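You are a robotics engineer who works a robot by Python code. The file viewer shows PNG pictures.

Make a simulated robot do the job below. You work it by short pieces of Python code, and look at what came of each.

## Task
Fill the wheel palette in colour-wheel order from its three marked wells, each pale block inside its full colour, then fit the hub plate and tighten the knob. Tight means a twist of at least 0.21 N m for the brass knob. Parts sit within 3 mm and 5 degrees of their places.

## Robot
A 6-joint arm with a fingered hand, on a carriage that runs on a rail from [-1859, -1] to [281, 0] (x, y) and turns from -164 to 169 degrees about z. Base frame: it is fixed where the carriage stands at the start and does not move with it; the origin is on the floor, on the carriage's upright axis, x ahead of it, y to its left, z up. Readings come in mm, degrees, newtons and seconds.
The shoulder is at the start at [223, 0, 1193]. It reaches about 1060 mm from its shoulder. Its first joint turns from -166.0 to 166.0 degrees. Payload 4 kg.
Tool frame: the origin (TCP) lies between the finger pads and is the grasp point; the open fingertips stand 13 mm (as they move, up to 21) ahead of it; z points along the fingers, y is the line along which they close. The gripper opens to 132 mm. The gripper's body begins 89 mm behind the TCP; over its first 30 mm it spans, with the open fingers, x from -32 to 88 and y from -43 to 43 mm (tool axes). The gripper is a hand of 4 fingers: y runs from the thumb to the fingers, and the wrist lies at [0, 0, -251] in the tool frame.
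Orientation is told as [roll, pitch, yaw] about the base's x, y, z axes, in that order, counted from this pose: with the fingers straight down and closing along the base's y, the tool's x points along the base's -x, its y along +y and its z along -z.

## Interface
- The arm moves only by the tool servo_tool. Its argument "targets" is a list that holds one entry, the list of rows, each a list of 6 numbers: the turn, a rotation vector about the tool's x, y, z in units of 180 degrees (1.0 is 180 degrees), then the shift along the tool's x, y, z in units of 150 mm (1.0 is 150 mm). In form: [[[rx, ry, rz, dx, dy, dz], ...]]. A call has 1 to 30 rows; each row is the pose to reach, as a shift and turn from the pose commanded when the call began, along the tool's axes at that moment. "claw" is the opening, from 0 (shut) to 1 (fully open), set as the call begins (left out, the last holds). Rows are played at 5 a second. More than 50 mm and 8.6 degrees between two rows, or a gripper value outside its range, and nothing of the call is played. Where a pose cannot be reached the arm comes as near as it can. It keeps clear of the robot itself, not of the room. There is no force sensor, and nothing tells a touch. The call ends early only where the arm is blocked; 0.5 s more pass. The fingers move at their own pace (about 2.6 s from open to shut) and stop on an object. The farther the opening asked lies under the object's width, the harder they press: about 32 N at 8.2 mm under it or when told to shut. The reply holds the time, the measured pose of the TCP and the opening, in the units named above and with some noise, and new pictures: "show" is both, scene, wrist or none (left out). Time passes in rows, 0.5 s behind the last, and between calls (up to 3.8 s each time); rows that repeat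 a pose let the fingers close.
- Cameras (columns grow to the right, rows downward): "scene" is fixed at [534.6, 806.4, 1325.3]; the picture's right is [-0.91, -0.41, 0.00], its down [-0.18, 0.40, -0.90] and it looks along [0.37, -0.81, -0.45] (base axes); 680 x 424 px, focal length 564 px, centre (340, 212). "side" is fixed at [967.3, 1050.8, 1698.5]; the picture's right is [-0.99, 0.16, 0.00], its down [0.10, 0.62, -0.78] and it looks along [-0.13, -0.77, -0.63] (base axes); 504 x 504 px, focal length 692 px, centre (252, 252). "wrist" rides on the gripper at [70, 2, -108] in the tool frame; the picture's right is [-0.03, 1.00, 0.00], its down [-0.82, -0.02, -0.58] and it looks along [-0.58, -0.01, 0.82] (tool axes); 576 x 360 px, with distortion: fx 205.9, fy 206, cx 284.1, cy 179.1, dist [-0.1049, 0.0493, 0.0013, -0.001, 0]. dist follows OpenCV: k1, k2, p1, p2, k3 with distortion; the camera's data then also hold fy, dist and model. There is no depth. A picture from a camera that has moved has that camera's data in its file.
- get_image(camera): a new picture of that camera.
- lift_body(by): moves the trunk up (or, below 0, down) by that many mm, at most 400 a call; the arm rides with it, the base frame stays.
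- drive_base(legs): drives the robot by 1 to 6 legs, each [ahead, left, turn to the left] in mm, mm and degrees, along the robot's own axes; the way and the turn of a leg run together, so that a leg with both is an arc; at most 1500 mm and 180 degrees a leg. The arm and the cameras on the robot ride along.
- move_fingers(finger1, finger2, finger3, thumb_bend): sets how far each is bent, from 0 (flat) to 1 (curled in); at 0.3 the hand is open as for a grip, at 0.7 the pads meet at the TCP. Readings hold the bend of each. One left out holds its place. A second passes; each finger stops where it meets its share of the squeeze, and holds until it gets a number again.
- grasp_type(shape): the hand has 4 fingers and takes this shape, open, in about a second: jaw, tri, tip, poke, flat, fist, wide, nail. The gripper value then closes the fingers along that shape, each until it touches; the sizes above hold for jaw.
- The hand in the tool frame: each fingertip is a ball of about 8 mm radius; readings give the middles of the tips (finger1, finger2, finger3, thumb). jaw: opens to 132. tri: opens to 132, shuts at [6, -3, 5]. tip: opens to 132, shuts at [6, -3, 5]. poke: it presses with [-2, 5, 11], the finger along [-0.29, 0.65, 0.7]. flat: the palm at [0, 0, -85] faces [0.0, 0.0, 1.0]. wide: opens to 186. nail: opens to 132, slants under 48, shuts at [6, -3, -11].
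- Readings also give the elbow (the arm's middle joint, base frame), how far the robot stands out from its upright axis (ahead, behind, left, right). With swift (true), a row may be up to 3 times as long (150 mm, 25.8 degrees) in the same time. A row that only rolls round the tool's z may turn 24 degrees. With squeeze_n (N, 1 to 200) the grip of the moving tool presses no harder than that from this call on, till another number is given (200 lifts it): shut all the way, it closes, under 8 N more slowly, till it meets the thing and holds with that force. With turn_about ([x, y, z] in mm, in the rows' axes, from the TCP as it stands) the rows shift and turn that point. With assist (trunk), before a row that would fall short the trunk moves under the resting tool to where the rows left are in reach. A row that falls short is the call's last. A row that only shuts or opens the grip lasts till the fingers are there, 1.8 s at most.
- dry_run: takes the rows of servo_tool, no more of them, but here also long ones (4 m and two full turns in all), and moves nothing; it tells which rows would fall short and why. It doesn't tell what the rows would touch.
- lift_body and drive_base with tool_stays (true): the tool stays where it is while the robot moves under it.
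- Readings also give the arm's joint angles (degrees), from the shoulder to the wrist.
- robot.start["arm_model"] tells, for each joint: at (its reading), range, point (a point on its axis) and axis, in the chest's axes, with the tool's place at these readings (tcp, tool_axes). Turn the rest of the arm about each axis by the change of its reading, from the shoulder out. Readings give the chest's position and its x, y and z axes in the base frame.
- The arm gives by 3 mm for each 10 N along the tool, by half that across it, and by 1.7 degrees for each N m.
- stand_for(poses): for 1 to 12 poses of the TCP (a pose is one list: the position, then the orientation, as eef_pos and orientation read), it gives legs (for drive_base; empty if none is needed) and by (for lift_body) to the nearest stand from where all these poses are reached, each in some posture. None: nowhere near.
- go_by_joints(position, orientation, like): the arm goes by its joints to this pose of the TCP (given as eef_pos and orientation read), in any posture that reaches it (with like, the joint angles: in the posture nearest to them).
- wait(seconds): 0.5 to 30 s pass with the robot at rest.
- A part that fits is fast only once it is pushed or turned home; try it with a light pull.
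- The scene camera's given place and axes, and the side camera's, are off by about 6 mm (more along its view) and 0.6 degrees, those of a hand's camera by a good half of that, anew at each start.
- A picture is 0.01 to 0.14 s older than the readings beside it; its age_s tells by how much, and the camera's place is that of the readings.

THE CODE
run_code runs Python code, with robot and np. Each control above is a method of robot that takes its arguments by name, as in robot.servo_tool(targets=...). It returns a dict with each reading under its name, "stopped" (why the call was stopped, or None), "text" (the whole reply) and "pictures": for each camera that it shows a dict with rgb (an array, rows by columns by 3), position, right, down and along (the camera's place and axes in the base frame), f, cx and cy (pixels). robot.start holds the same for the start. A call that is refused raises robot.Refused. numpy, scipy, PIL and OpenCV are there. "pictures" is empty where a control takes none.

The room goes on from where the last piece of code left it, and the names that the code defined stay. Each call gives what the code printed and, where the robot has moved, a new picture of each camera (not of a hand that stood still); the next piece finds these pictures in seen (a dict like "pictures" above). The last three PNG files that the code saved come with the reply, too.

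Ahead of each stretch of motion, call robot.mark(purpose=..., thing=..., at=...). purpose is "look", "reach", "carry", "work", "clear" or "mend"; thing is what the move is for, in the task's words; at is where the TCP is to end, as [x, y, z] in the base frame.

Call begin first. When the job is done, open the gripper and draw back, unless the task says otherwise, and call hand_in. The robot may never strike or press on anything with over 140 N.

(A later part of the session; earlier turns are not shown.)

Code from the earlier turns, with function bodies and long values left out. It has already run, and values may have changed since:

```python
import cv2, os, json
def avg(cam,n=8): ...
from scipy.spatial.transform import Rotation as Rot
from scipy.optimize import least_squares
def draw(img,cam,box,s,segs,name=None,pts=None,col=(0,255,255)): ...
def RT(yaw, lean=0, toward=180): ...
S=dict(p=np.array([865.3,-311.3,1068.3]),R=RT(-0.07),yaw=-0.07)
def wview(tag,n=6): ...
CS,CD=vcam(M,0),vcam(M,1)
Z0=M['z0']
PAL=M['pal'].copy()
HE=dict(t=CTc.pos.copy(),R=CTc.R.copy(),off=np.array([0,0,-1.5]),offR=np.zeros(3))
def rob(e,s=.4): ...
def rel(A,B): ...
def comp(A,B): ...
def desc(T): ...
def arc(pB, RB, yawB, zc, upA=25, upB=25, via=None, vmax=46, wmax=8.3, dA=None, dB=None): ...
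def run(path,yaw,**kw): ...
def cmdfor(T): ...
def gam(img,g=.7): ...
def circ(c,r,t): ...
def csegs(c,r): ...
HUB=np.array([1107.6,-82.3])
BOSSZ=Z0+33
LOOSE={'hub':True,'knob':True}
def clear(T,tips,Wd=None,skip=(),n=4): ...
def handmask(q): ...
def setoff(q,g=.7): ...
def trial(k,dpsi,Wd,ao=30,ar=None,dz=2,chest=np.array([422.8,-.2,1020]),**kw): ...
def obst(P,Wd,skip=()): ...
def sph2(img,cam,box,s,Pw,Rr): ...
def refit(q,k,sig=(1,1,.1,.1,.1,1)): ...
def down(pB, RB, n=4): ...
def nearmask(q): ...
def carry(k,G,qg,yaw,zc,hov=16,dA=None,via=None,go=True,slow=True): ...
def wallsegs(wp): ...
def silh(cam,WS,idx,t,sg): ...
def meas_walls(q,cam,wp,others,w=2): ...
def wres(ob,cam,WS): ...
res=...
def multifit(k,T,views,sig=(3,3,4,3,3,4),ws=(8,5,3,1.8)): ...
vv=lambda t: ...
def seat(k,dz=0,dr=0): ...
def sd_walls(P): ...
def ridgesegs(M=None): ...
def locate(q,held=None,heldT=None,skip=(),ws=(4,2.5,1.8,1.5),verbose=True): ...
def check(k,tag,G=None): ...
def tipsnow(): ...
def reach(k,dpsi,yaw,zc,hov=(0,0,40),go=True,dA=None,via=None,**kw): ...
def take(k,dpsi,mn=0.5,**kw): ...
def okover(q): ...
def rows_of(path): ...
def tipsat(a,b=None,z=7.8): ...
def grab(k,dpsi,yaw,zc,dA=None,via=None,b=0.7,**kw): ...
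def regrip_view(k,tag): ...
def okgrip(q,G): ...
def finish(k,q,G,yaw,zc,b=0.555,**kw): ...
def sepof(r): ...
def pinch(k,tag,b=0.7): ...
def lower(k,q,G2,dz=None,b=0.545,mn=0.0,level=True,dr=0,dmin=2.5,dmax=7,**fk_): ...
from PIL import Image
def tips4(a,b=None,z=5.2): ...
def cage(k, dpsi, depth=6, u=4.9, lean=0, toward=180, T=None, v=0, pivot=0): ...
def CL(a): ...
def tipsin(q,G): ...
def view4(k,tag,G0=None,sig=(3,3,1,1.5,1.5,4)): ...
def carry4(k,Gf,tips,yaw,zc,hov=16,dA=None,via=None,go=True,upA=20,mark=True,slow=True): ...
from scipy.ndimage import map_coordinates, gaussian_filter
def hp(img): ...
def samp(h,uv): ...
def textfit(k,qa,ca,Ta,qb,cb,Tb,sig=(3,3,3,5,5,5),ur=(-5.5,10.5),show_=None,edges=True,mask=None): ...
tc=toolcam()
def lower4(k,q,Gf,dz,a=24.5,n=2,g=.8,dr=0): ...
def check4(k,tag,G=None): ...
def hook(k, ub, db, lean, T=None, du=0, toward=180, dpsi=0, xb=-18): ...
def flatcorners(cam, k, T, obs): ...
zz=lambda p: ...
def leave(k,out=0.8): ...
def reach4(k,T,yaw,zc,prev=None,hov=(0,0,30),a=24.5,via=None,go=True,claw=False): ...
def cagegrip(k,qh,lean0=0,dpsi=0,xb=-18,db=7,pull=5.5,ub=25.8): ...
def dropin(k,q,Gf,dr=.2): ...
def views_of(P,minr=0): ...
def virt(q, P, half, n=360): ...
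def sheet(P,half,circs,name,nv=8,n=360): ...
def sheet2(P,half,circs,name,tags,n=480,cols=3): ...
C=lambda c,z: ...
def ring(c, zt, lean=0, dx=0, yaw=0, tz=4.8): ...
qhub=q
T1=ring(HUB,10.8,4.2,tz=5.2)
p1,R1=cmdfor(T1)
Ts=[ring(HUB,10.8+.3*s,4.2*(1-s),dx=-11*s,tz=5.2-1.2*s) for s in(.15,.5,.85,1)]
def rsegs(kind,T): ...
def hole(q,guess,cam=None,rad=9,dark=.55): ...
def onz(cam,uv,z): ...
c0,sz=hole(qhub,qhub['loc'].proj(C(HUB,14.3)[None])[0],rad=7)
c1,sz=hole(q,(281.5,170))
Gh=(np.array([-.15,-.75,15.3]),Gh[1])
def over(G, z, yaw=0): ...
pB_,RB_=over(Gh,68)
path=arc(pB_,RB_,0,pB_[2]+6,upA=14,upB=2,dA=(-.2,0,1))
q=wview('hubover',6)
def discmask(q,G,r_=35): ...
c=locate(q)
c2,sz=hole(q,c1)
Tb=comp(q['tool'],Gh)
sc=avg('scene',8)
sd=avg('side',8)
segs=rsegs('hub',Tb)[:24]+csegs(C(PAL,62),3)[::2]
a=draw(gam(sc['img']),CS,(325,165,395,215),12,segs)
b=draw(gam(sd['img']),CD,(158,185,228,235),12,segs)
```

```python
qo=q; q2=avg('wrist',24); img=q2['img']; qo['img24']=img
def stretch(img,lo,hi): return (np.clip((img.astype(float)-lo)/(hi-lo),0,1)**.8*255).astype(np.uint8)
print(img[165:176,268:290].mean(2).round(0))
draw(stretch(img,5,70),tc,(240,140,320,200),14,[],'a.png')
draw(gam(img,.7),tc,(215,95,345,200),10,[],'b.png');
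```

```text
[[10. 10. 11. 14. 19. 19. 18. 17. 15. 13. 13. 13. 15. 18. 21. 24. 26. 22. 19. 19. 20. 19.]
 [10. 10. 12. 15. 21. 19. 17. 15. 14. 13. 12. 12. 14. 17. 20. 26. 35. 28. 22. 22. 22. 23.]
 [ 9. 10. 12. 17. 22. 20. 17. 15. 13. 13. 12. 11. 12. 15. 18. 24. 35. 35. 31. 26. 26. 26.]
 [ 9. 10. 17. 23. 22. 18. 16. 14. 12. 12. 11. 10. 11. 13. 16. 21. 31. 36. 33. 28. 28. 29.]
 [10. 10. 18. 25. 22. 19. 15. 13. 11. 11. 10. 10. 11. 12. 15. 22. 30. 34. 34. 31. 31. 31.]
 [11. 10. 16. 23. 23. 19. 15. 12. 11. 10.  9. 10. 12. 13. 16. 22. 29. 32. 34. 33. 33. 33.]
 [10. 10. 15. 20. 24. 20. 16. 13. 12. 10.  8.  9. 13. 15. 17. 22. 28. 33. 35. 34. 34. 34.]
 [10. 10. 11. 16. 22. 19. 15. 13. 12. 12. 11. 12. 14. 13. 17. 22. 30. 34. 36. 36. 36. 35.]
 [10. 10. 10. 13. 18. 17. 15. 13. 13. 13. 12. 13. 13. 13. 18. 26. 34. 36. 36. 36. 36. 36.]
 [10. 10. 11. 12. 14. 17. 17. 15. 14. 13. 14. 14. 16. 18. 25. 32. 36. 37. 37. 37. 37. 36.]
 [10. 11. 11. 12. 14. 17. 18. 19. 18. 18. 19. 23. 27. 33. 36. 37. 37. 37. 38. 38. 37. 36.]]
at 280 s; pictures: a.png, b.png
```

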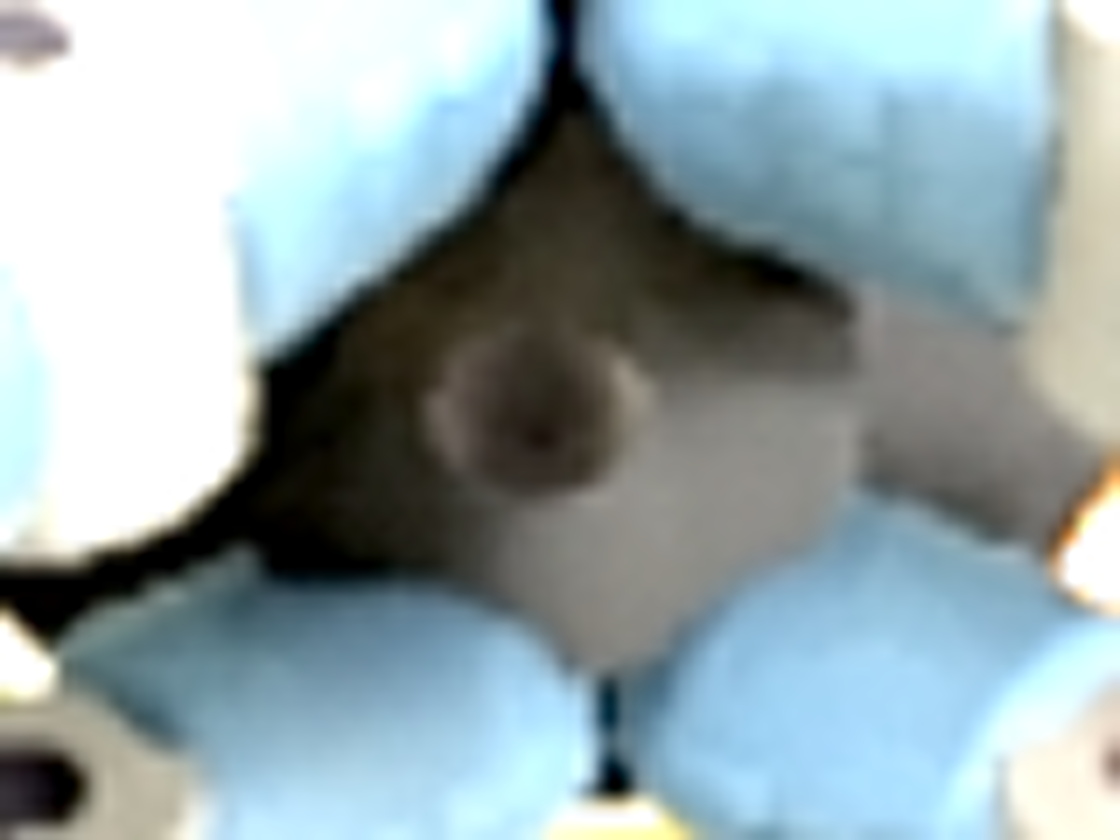

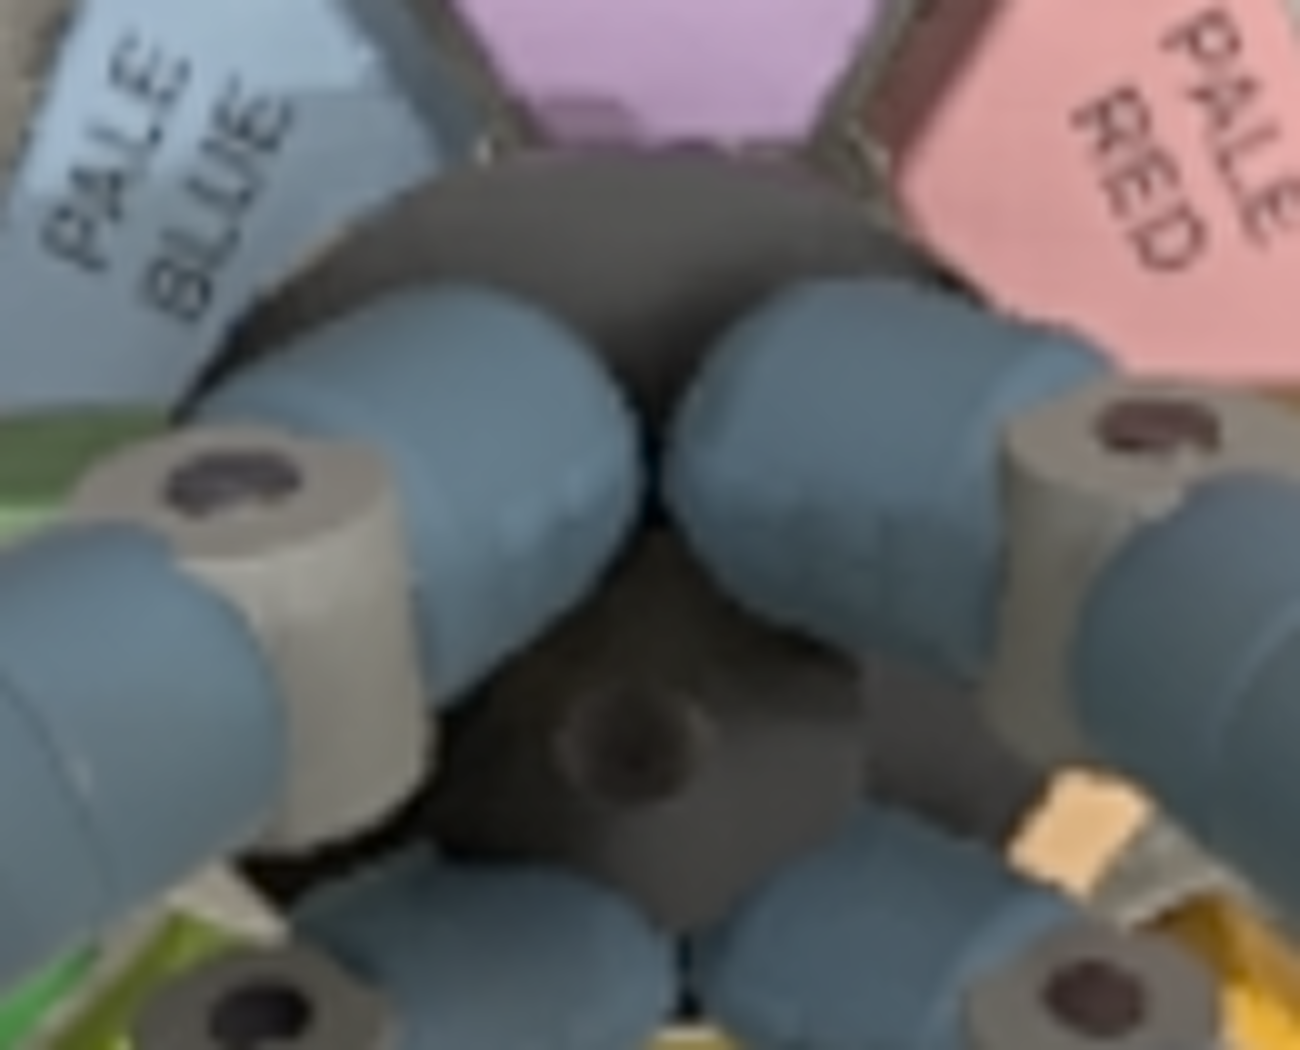

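```python
def redges(img,cam,T,rings,mask,w=2.,thr=3,log=True):
    # rings: (z_near, z_far, r, kind); silhouette of a short cylinder or a plain circle
    g=img.astype(float); g=np.log(g+10)*60 if log else g; out=[]
    o=(cam.pos-T[0])@T[1]
    for j,(z0,z1,r_) in enumerate(rings):
        n=int(max(24,r_*5)); t=np.linspace(0,2*np.pi,n,endpoint=False); facing=(o[0]*np.cos(t)+o[1]*np.sin(t))>r_
        for ti,fc in zip(t,facing):
            L=lambda rr:np.array([[rr*np.cos(ti),rr*np.sin(ti),z0 if fc else z1]])@T[1].T+T[0]
            uv=cam.proj(L(r_))[0]; tg=cam.proj(np.array([[r_*np.cos(ti+.02),r_*np.sin(ti+.02),z0 if fc else z1]])@T[1].T+T[0])[0]-uv; tg/=np.linalg.norm(tg); nr=np.array([tg[1],-tg[0]])
            if not(3<uv[0]<img.shape[1]-4 and 3<uv[1]<img.shape[0]-4) or (mask is not None and mask[int(round(uv[1])),int(round(uv[0]))]): continue
            s=np.arange(-w-.5,w+.51,.25); pr=np.stack([np.mean([map_coordinates(g[...,ch],[(uv[1]+s*nr[1]+a*tg[1]),(uv[0]+s*nr[0]+a*tg[0])],order=1) for a in(-.6,0,.6)],0) for ch in range(3)],1)
            d=np.linalg.norm(pr[4:]-pr[:-4],axis=1); i=d.argmax()
            if d[i]<thr or i==0 or i==len(d)-1: continue
            ww=np.clip(d-d[i]*.6,0,None)*(np.abs(np.arange(len(d))-i)<=4); si=(s[2:-2]*ww).sum()/ww.sum()
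            out.append((j,ti,fc,*(uv+si*nr),*nr))
    return np.array(out)
def rres(O,cam,T,rings):
    R_=np.array(rings)[O[:,0].astype(int)]; P=np.c_[R_[:,2]*np.cos(O[:,1]),R_[:,2]*np.sin(O[:,1]),np.where(O[:,2]>0,R_[:,0],R_[:,1])]
    return ((cam.proj(P@T[1].T+T[0])-O[:,3:5])*O[:,5:7]).sum(1)
def rpert(T,x): return (T[0]+T[1]@np.r_[x[:3]],T[1]@Rot.from_rotvec(np.radians(np.r_[x[3:5],0])).as_matrix())
def bluemask(img,q,grow=2):
    f=img.astype(float); m=((f[...,2]-f[...,0])>0.22*(f.mean(2)+8))&q['hm']; m=cv2.dilate(m.astype(np.uint8),np.ones((2*grow+1,2*grow+1),np.uint8))>0
    return m
# calibrate on the hover picture
T0=(C(HUB,0),np.eye(3)); x=np.array([0,0,33.3,2.3,15,14.3,4.5]); mk=handmask(qhub)
RG=lambda x:[(0,x[3],x[2]),(x[5],x[5],x[4]),(x[5],x[5],x[6])]
for w in(2,1.5):
    O=redges(qhub['img'],qhub['loc'],rpert(T0,np.r_[x[:2],0,0,0]),RG(x),mk,w)
    s=least_squares(lambda x:np.r_[rob(rres(O,qhub['loc'],rpert(T0,np.r_[x[:2],0,0,0]),RG(x))),(x[3]-2.3)/.3,(x[5]-14.3)/.5],x); x=s.x
print(x,[int((O[:,0]==j).sum()) for j in range(3)]); HR=RG(x)
```

```text
[-0.42 -0.18 33.23  2.36 15.05 14.56  4.33] [102, 47, 24]
at 280 s; pictures: none, as the robot has not moved
```

```python
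zb_=lambda P:(np.array(P,float)+.5)/10-.5+[215,95]; za_=lambda P:(np.array(P,float)+.5)/14-.5+[240,140]
def polymask(polys,shape=(360,576)):
    m=np.zeros(shape,np.uint8)
    for p in polys: cv2.fillPoly(m,[np.round(np.array(p)).astype(np.int32)],1)
    return m==0
mkD=polymask([zb_([(150,400),(230,290),(420,130),(760,120),(900,200),(975,250),(940,290),(700,240),(420,250),(260,350),(200,410)]),zb_([(985,830),(1050,770),(1085,785),(1030,860)]),zb_([(225,880),(255,855),(300,895),(270,920)])])
mkB=polymask([za_([(820,320),(900,320),(900,470),(820,470)]),za_([(400,370),(480,370),(560,440),(600,330),(680,380),(650,520),(400,520)])])
T=(np.array([0.3,-2.6,15.5]),Gh[1]); x=np.zeros(5)
sc=avg('scene',16); sd=avg('side',16)
for w in(2.5,1.8,1.5):
    Tx=rpert(T,x); O1=redges(img,tc,Tx,HR[:1],mkD,w); O2=redges(img,tc,Tx,HR[1:],mkB,w,thr=2)
    s=least_squares(lambda x:np.r_[rob(rres(O1,tc,rpert(T,x),HR[:1])),rob(rres(O2,tc,rpert(T,x),HR[1:])),x/[3,3,1.5,4,4]],x); x=s.x
G3=rpert(T,x); print(x,np.sqrt(np.diag(np.linalg.inv(s.jac.T@s.jac))),len(O1),len(O2),desc(G3)); Tb=comp(qo['tool'],G3); print(desc(Tb)[:3]-C(PAL,68),desc(Tb)[3:])
segs=[(G3[0]+G3[1]@a,G3[0]+G3[1]@b) for z0,z1,r_ in HR for z in {z0,z1} for a,b in zip(circ(np.array([0,0,z]),r_,np.linspace(0,6.284,49)),circ(np.array([0,0,z]),r_,np.linspace(0,6.284,49))[1:])]
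c=draw(gam(img,.6),tc,(215,95,345,205),10,segs)
for o in np.vstack([O1,O2]): cv2.circle(c,tuple(((o[3:5]+.5-[215,95])*10-.5).round().astype(int).tolist()),2,(255,0,0),-1)
Image.fromarray(c).save('a.png')
segs=[(Tb[0]+Tb[1]@a,Tb[0]+Tb[1]@b) for z,r_ in[(0,33.23),(14.56,4.33)] for a,b in csegs(np.array([0,0,z]),r_)]
a=draw(gam(sc['img'],.55),CS,(335,170,385,210),16,segs); b=draw(gam(sd['img'],.55),CD,(168,190,218,230),16,segs); Image.fromarray(np.hstack([a,b])).save('b.png')
```

```text
[ 0.12 -0.33  0.52  1.4  -3.8 ] [0.24 0.23 0.66 1.08 1.27] 42 22 [   0.18   -2.94   14.98 -178.52    3.77 -179.88]
[-0.37 -3.33 -0.53] [ 1.74 -3.57 -0.1 ]
at 280 s; pictures: a.png, b.png
```

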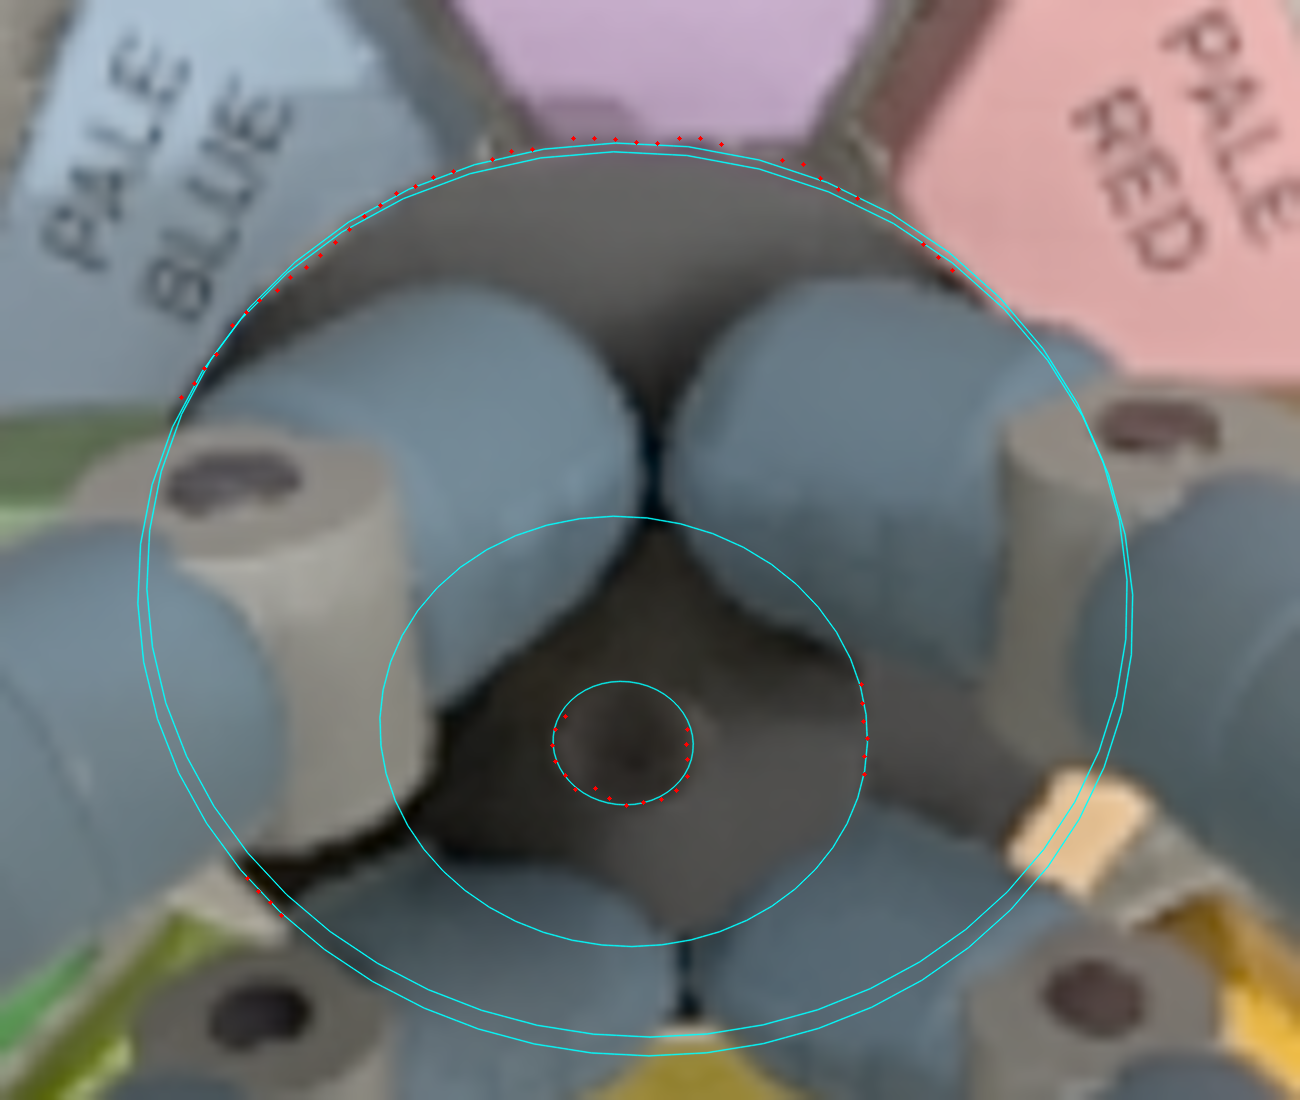

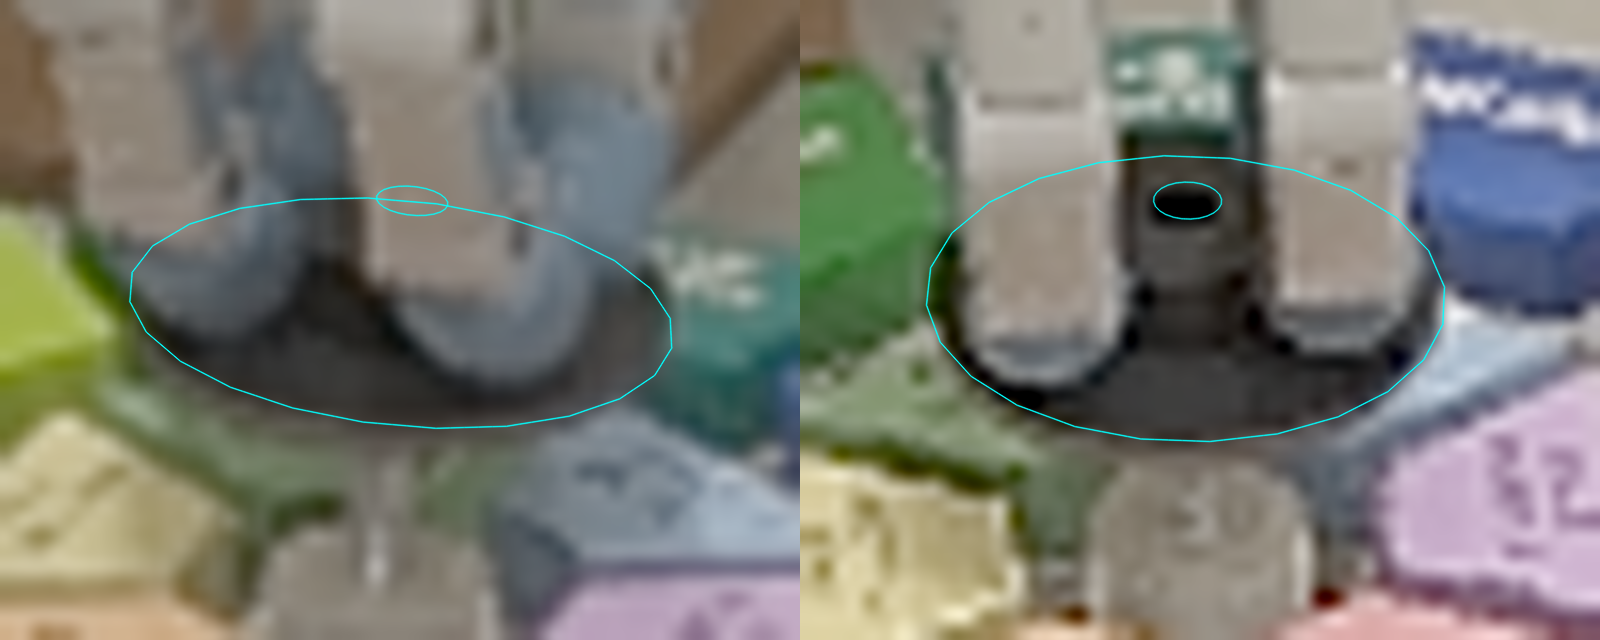

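```python
zs_=lambda P:(np.array(P,float)+.5)/16-.5+[335,170]; zd_=lambda P:(np.array(P,float)-[800,0]+.5)/16-.5+[168,190]
mkS=polymask([zs_([(120,330),(250,360),(340,400),(340,480),(120,420)]),zs_([(430,415),(560,400),(620,330),(640,260),(720,260),(720,420),(430,490)])],sc['img'].shape[:2])
mkE=polymask([zd_([(900,300),(950,320),(1010,390),(1090,400),(1090,480),(900,420)]),zd_([(1290,400),(1400,350),(1425,270),(1490,270),(1480,400),(1310,480)])],sd['img'].shape[:2])
mkD=polymask([zb_([(150,400),(230,290),(420,140),(450,190),(260,350),(200,410)]),zb_([(830,160),(900,200),(975,250),(940,290),(810,220)]),zb_([(985,830),(1050,770),(1095,785),(1040,870)]),zb_([(225,880),(255,855),(300,895),(270,920)])])
mkH=polymask([zd_([(1130,170),(1240,170),(1240,240),(1130,240)])],sd['img'].shape[:2])
T=(np.array([0.1,-2.6,15.5]),Gh[1]); x=np.zeros(11); Tt=qo['tool']
def cs_(c,d):
    import copy; c2=copy.copy(c); c2.cx=c.cx+d[0]; c2.cy=c.cy+d[1]; return c2
for w in(2.2,1.6,1.3):
    Tx=rpert(T,x); Tw=comp(Tt,Tx)
    O1=redges(img,tc,Tx,HR[:1],mkD,w); O2=redges(img,tc,Tx,HR[1:],mkB,w,thr=2); O3=redges(sc['img'],cs_(CS,x[5:7]),Tw,HR[:1],mkS,min(w,1.5)); O4=redges(sd['img'],cs_(CD,x[7:9]),Tw,HR[:1],mkE,min(w,1.5)); O5=redges(sd['img'],cs_(CD,x[7:9]),Tw,HR[2:],mkH,1.2)
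    def res(x):
        Tx=rpert(T,x); Tw=comp(Tt,Tx)
        res.e=[rres(O1,tc,Tx,HR[:1]),rres(O2,tc,Tx,HR[1:]),rres(O3,cs_(CS,x[5:7]),Tw,HR[:1]),rres(O4,cs_(CD,x[7:9]),Tw,HR[:1]),rres(O5,cs_(CD,x[7:9]),Tw,HR[2:])*.5]
        return np.r_[rob(np.concatenate(res.e)),x/[3,3,1.5,4,4,.2,.2,.2,.2,1,1]]
    s=least_squares(res,x); x=s.x; res(x)
G3=rpert(T,x); print(x,np.sqrt(np.diag(np.linalg.inv(s.jac.T@s.jac))),[(len(e),round(float(np.median(np.abs(e))),2)) for e in res.e],desc(G3)); Tb=comp(qo['tool'],G3); print(desc(Tb)[:3]-C(PAL,68),desc(Tb)[3:])
segs=[(G3[0]+G3[1]@a,G3[0]+G3[1]@b) for z0,z1,r_ in HR for z in {z0,z1} for a,b in zip(circ(np.array([0,0,z]),r_,np.linspace(0,6.284,49)),circ(np.array([0,0,z]),r_,np.linspace(0,6.284,49))[1:])]
c=draw(gam(img,.6),tc,(215,95,345,205),10,segs)
for o in np.vstack([O1,O2]): cv2.circle(c,tuple(((o[3:5]+.5-[215,95])*10-.5).round().astype(int).tolist()),2,(255,0,0),-1)
Image.fromarray(c).save('a.png')
segs=[(Tb[0]+Tb[1]@a,Tb[0]+Tb[1]@b) for z,r_ in[(0,33.23),(14.56,4.33)] for a,b in csegs(np.array([0,0,z]),r_)]
a=draw(gam(sc['img'],.55),CS,(335,170,385,210),16,segs); b=draw(gam(sd['img'],.55),CD,(168,190,218,230),16,segs); Image.fromarray(np.hstack([a,b])).save('b.png')
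```

```text
[ 0.18 -0.58  0.11  0.64 -2.97 -0.   -0.05  0.02 -0.04  0.    0.  ] [0.18 0.14 0.3  0.47 0.62 0.14 0.16 0.14 0.14 1.   1.  ] [(30, 0.35), (22, 0.2), (81, 0.23), (60, 0.25), (24, 0.14)] [  -0.08   -3.18   15.39 -179.28    2.94 -179.91]
[-0.12 -3.57 -0.94] [ 0.98 -2.74 -0.07]
at 280 s; pictures: a.png, b.png
```

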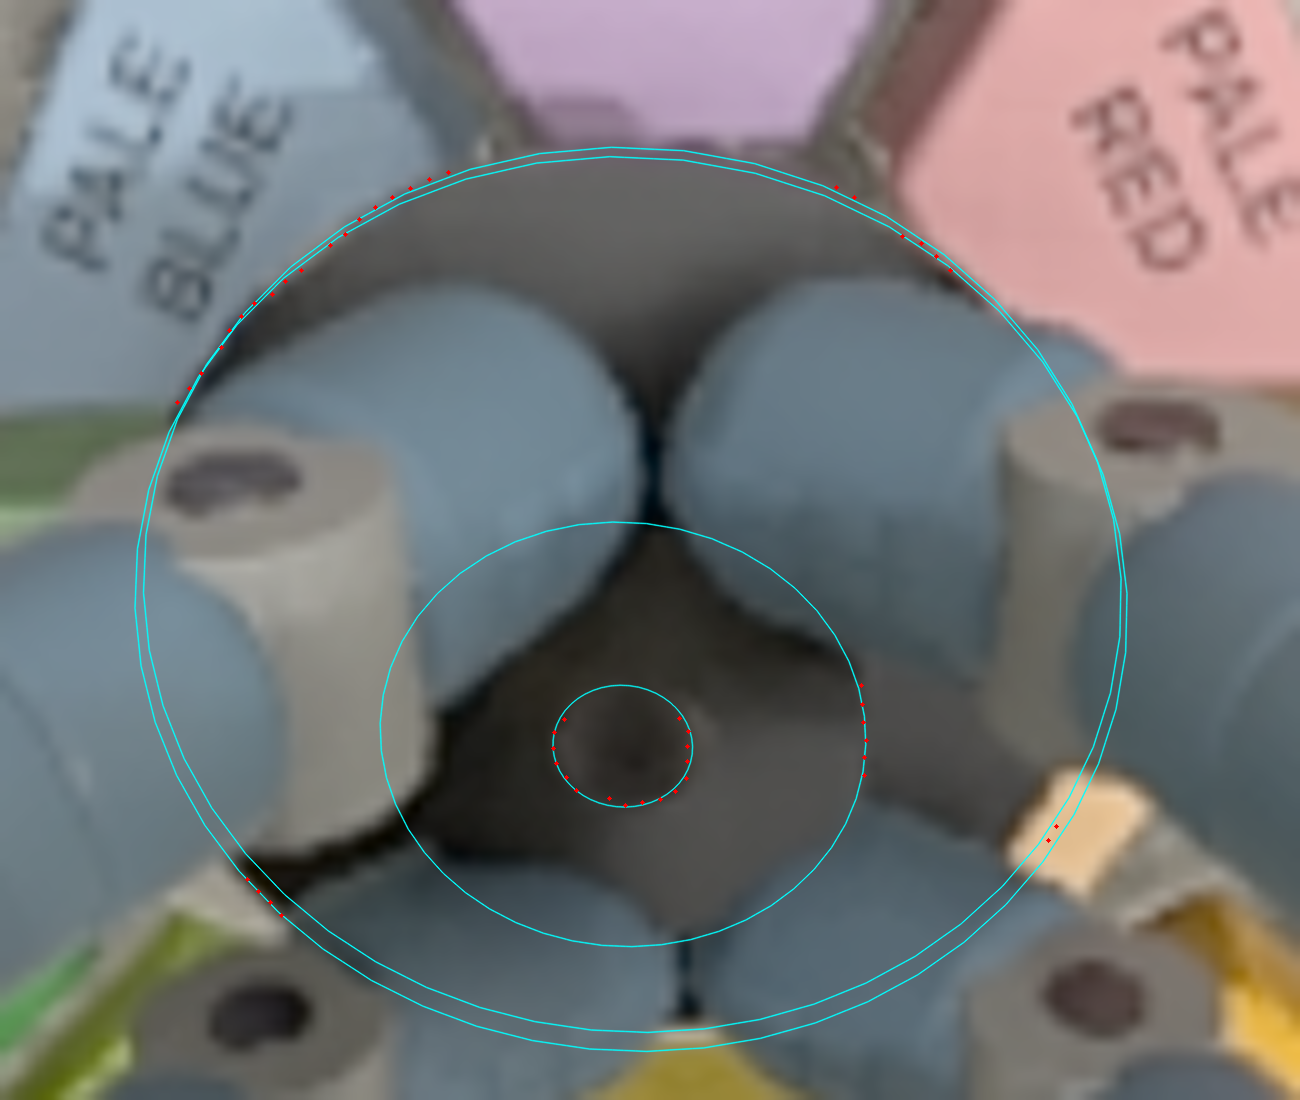

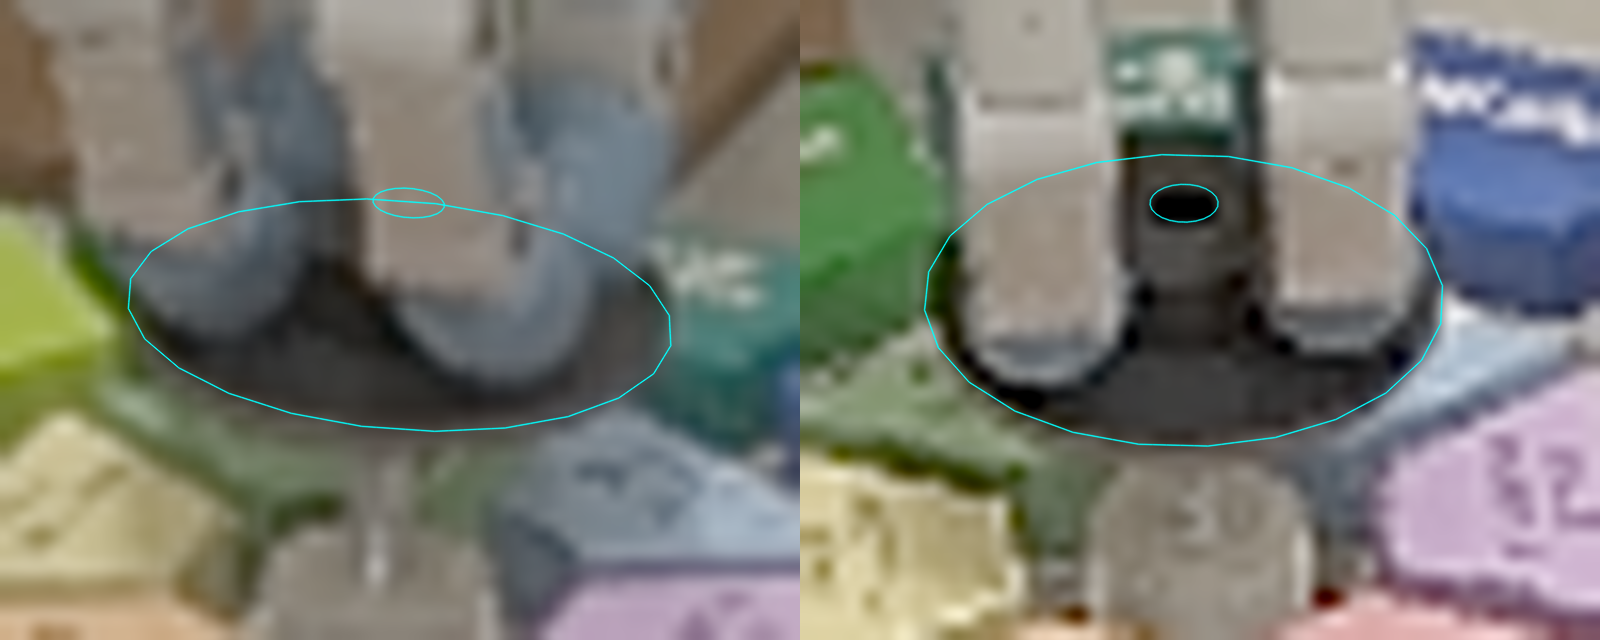

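```python
Gh2=(np.array([0.2,-3.1,15.4]),Gh[1])
e=comp(qo['tool'],Gh2)[0]-C(PAL,64); print(e)
p0=S['p'].copy(); p1=p0-e*[1,.85,1]
Rn=Rot.from_rotvec(np.radians([0,1.0,0])).as_matrix()@S['R']; p1=p1+(S['R']-Rn)@Gh2[0]
r=run([(p0+(p1-p0)*[.7,.7,.4],Rn),(p1,Rn)],0)
def hubview(tag,G):
    q=wview(tag,10); q['mask']=handmask(q); q['mask']=discmask(q,G,36); c=locate(q); Tb=comp(q['tool'],G); print('part vs stud',(Tb[0]-C(PAL,0)).round(2))
    a=draw(stretch(q['img'],5,70),tc,(240,140,320,200),9,[]); b=draw(stretch(qo['img24'],5,70),tc,(240,140,320,200),9,[])
    a2=draw(gam(q['img'],.6),tc,(220,100,340,190),6,[]); b2=draw(gam(qo['img24'],.6),tc,(220,100,340,190),6,[])
    Image.fromarray(np.vstack([np.hstack([a,b]),np.hstack([a2,b2])])).save('a.png')
    A=np.log(q['img'].mean(2)[105:192,235:330]+8).astype(np.float32); B=np.log(qo['img24'].mean(2)[105:192,235:330]+8).astype(np.float32)
    return q
q=hubview('hubnear',Gh2)
```

```text
[-0.4  -3.49  3.05]
t 281.1 rows 2 stop None cmd [ 907.48 -106.18  883.63] err [-1.28  0.38 -1.43] [-0.1  -0.05  0.  ] j [14.4, 17.9, 0.0, 126.3, -0.6, 36.8, -103.9] tips [[17.6, 8.9, 4.8], [-17.5, 9.0, 5.1], [-18.5, -8.0, 3.5], [19.1, -10.0, 4.4]] [0.7, 0.7, 0.7, 0.69] 3.0
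cam in cmd tool [  71.14    1.95 -106.87] [ 0.03 -0.05 -0.05]
hubnear n 698 med 0.17 tool-cmd [-0.15 -0.02 -2.02] [ 0.04 -0.1   0.12]
part vs stud [ 0.19  0.31 63.33]
at 281 s; pictures: scene, wrist, side, a.png
```

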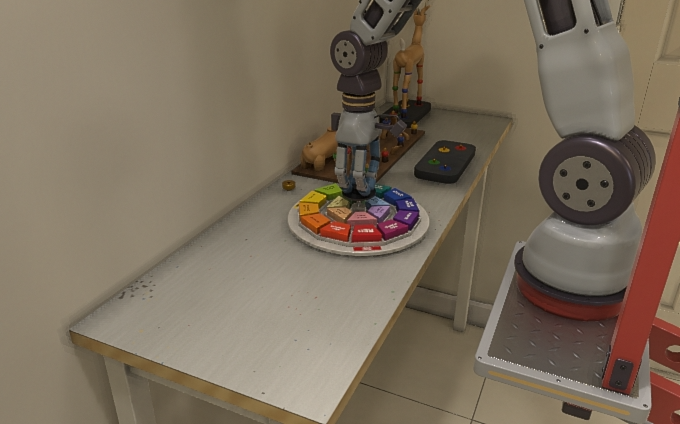

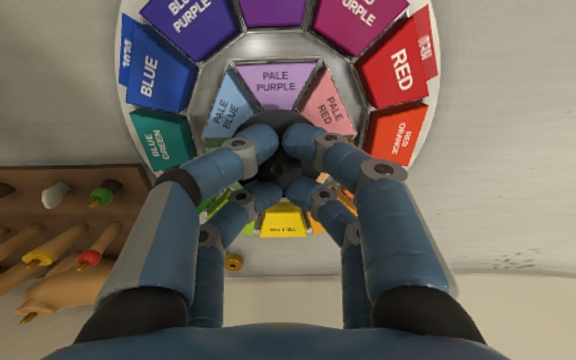

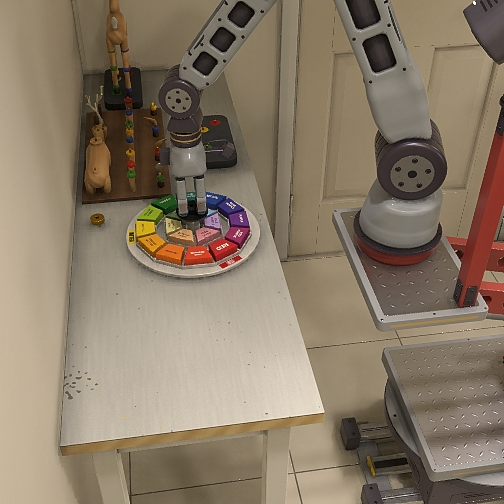

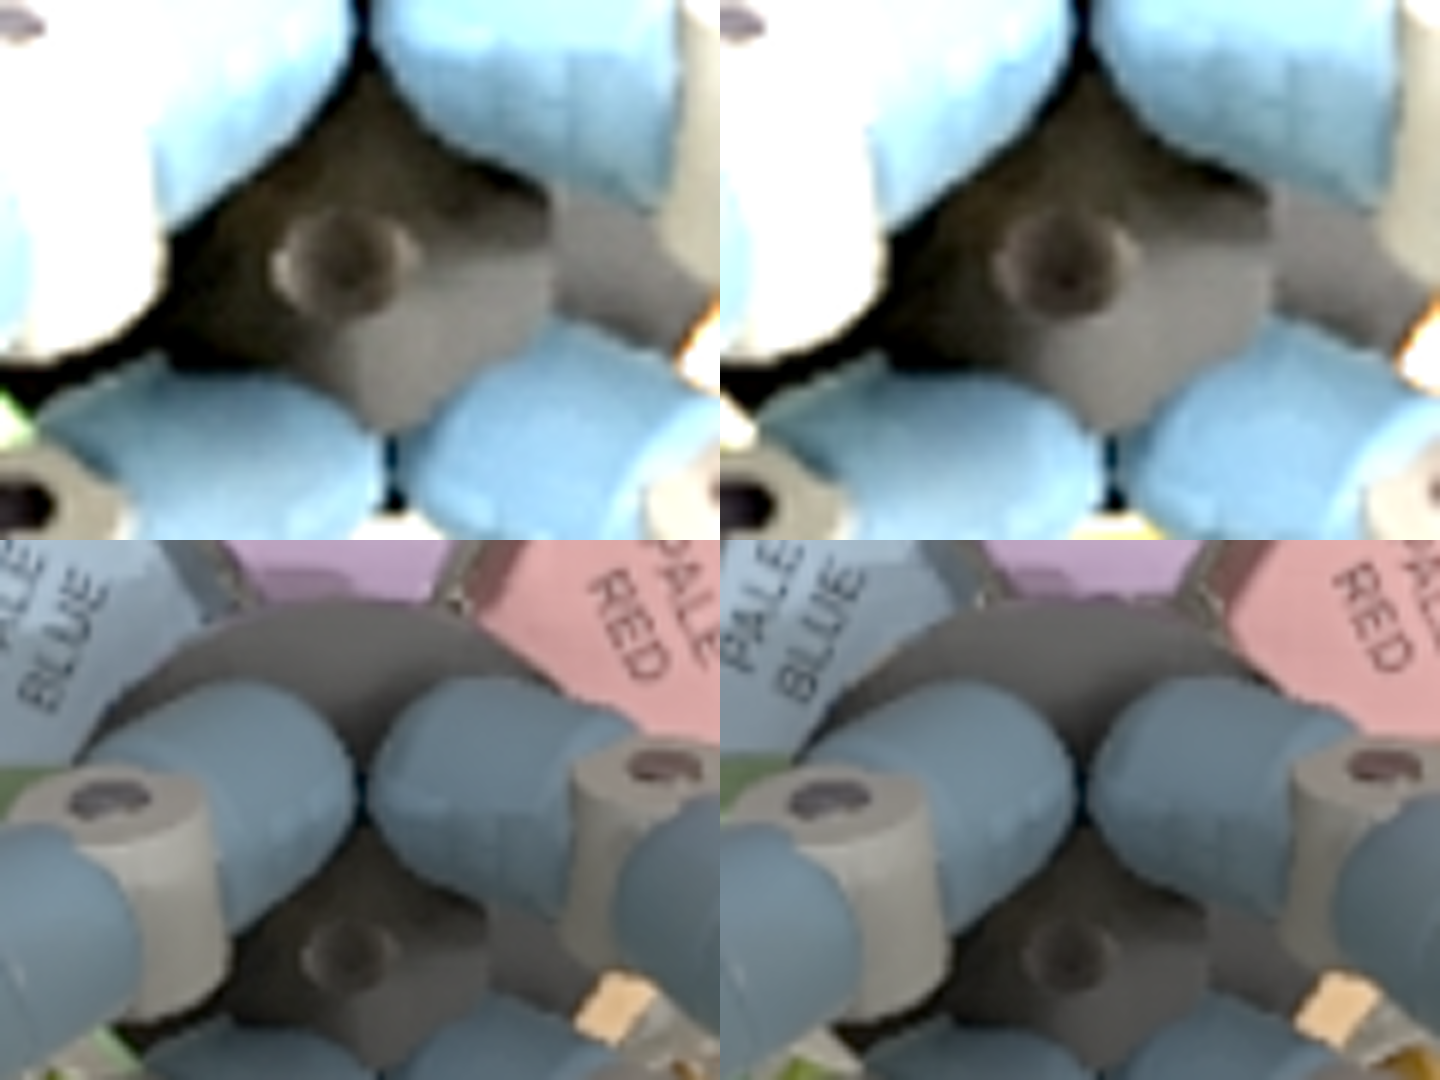

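```python
p0=S['p'].copy()
r=run([(p0+[-.1,-.1,-2],S['R']),(p0+[-.1,-.1,-5],S['R']),(p0+[-.1,-.1,-9],S['R'])],0)
q=hubview('hubin',Gh2)
```

```text
t 282.0 rows 3 stop None cmd [ 907.38 -106.28  874.63] err [-0.38  0.48  0.07] [-0.1  -0.05  0.  ] j [14.4, 18.7, 0.0, 126.6, -0.6, 35.6, -104.0] tips [[17.6, 8.9, 4.8], [-17.5, 9.0, 5.1], [-18.5, -8.0, 3.5], [19.1, -10.0, 4.4]] [0.7, 0.7, 0.7, 0.69] 3.0
cam in cmd tool [  70.85    1.05 -107.37] [ 0.02 -0.19 -0.1 ]
hubin n 737 med 0.16 tool-cmd [ 0.15 -0.04 -0.15] [ 0.07 -0.17  0.11]
part vs stud [ 0.4  0.2 56.2]
at 282 s; pictures: scene, wrist, side, a.png
```

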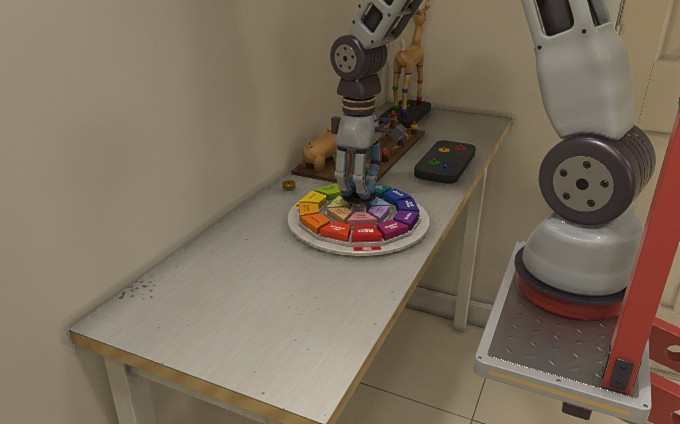

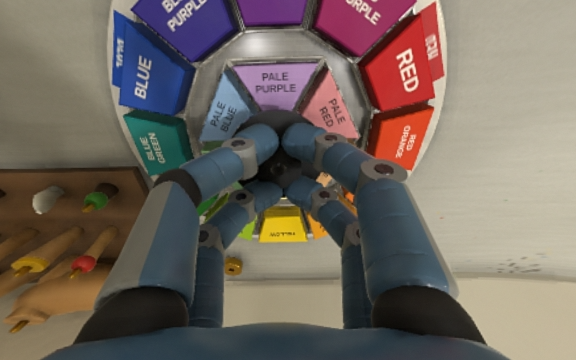

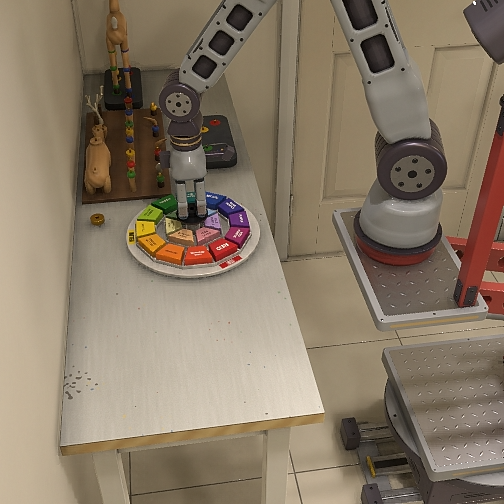

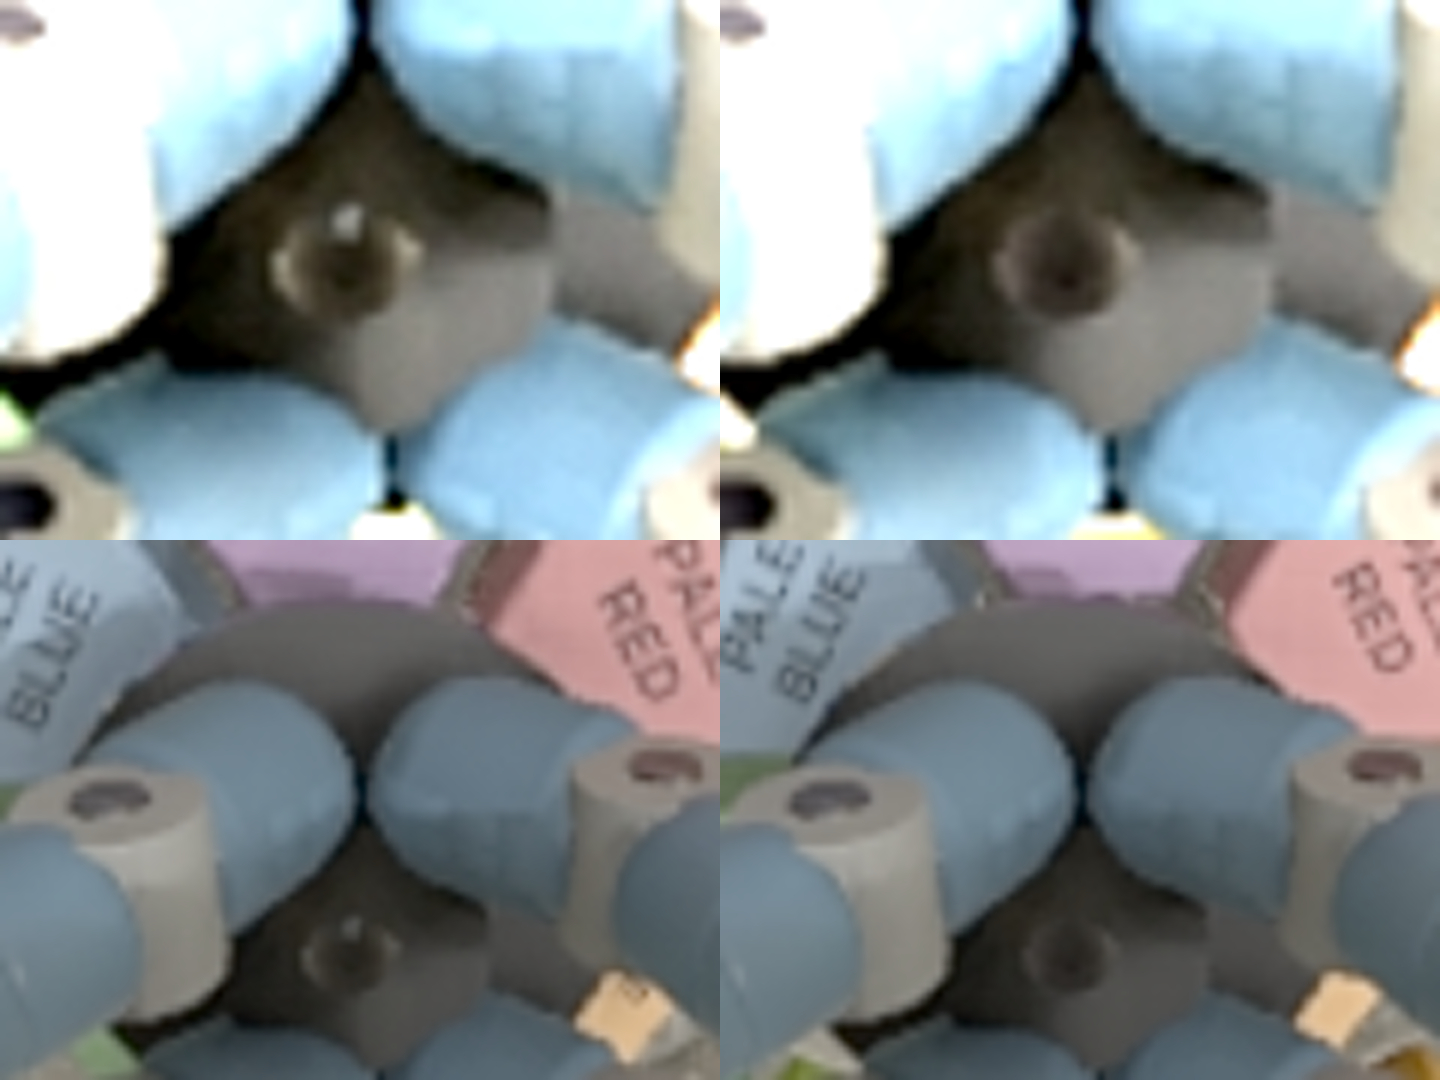

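```python
p0=S['p'].copy()
r=run([(p0+[-.2,-.1,-d],S['R']) for d in(4,11,18,22,23.7)],0)
q=hubview('hubdown',Gh2)
sc=avg('scene',10); sd=avg('side',10); Ts_=(C(PAL,33),np.eye(3))
segs=[(Ts_[0]+a,Ts_[0]+b) for z,r_ in[(0,33.23),(14.56,4.33)] for a,b in csegs(np.array([0,0,z]),r_)]
a=draw(gam(sc['img'],.55),CS,(335,182,385,222),16,segs); b=draw(gam(sd['img'],.55),CD,(168,200,218,240),16,segs); Image.fromarray(np.hstack([a,b])).save('b.png')
```

```text
t 283.3 rows 5 stop None cmd [ 907.18 -106.38  850.93] err [ 0.12 -0.82  2.17] [-0.1  -0.15  0.  ] j [14.4, 21.2, 0.0, 127.5, -0.5, 32.1, -104.0] tips [[17.6, 8.9, 4.8], [-18.0, 8.3, 5.2], [-18.5, -8.0, 3.5], [19.1, -10.0, 4.4]] [0.7, 0.7, 0.7, 0.69] 3.9
cam in cmd tool [  71.81    1.25 -110.05] [ 0.01 -0.32 -0.04]
hubdown n 804 med 0.18 tool-cmd [0.22 0.42 1.66] [ 0.09 -0.24  0.13]
part vs stud [ 0.29  0.56 34.31]
at 283 s; pictures: scene, wrist, side, a.png, b.png
```

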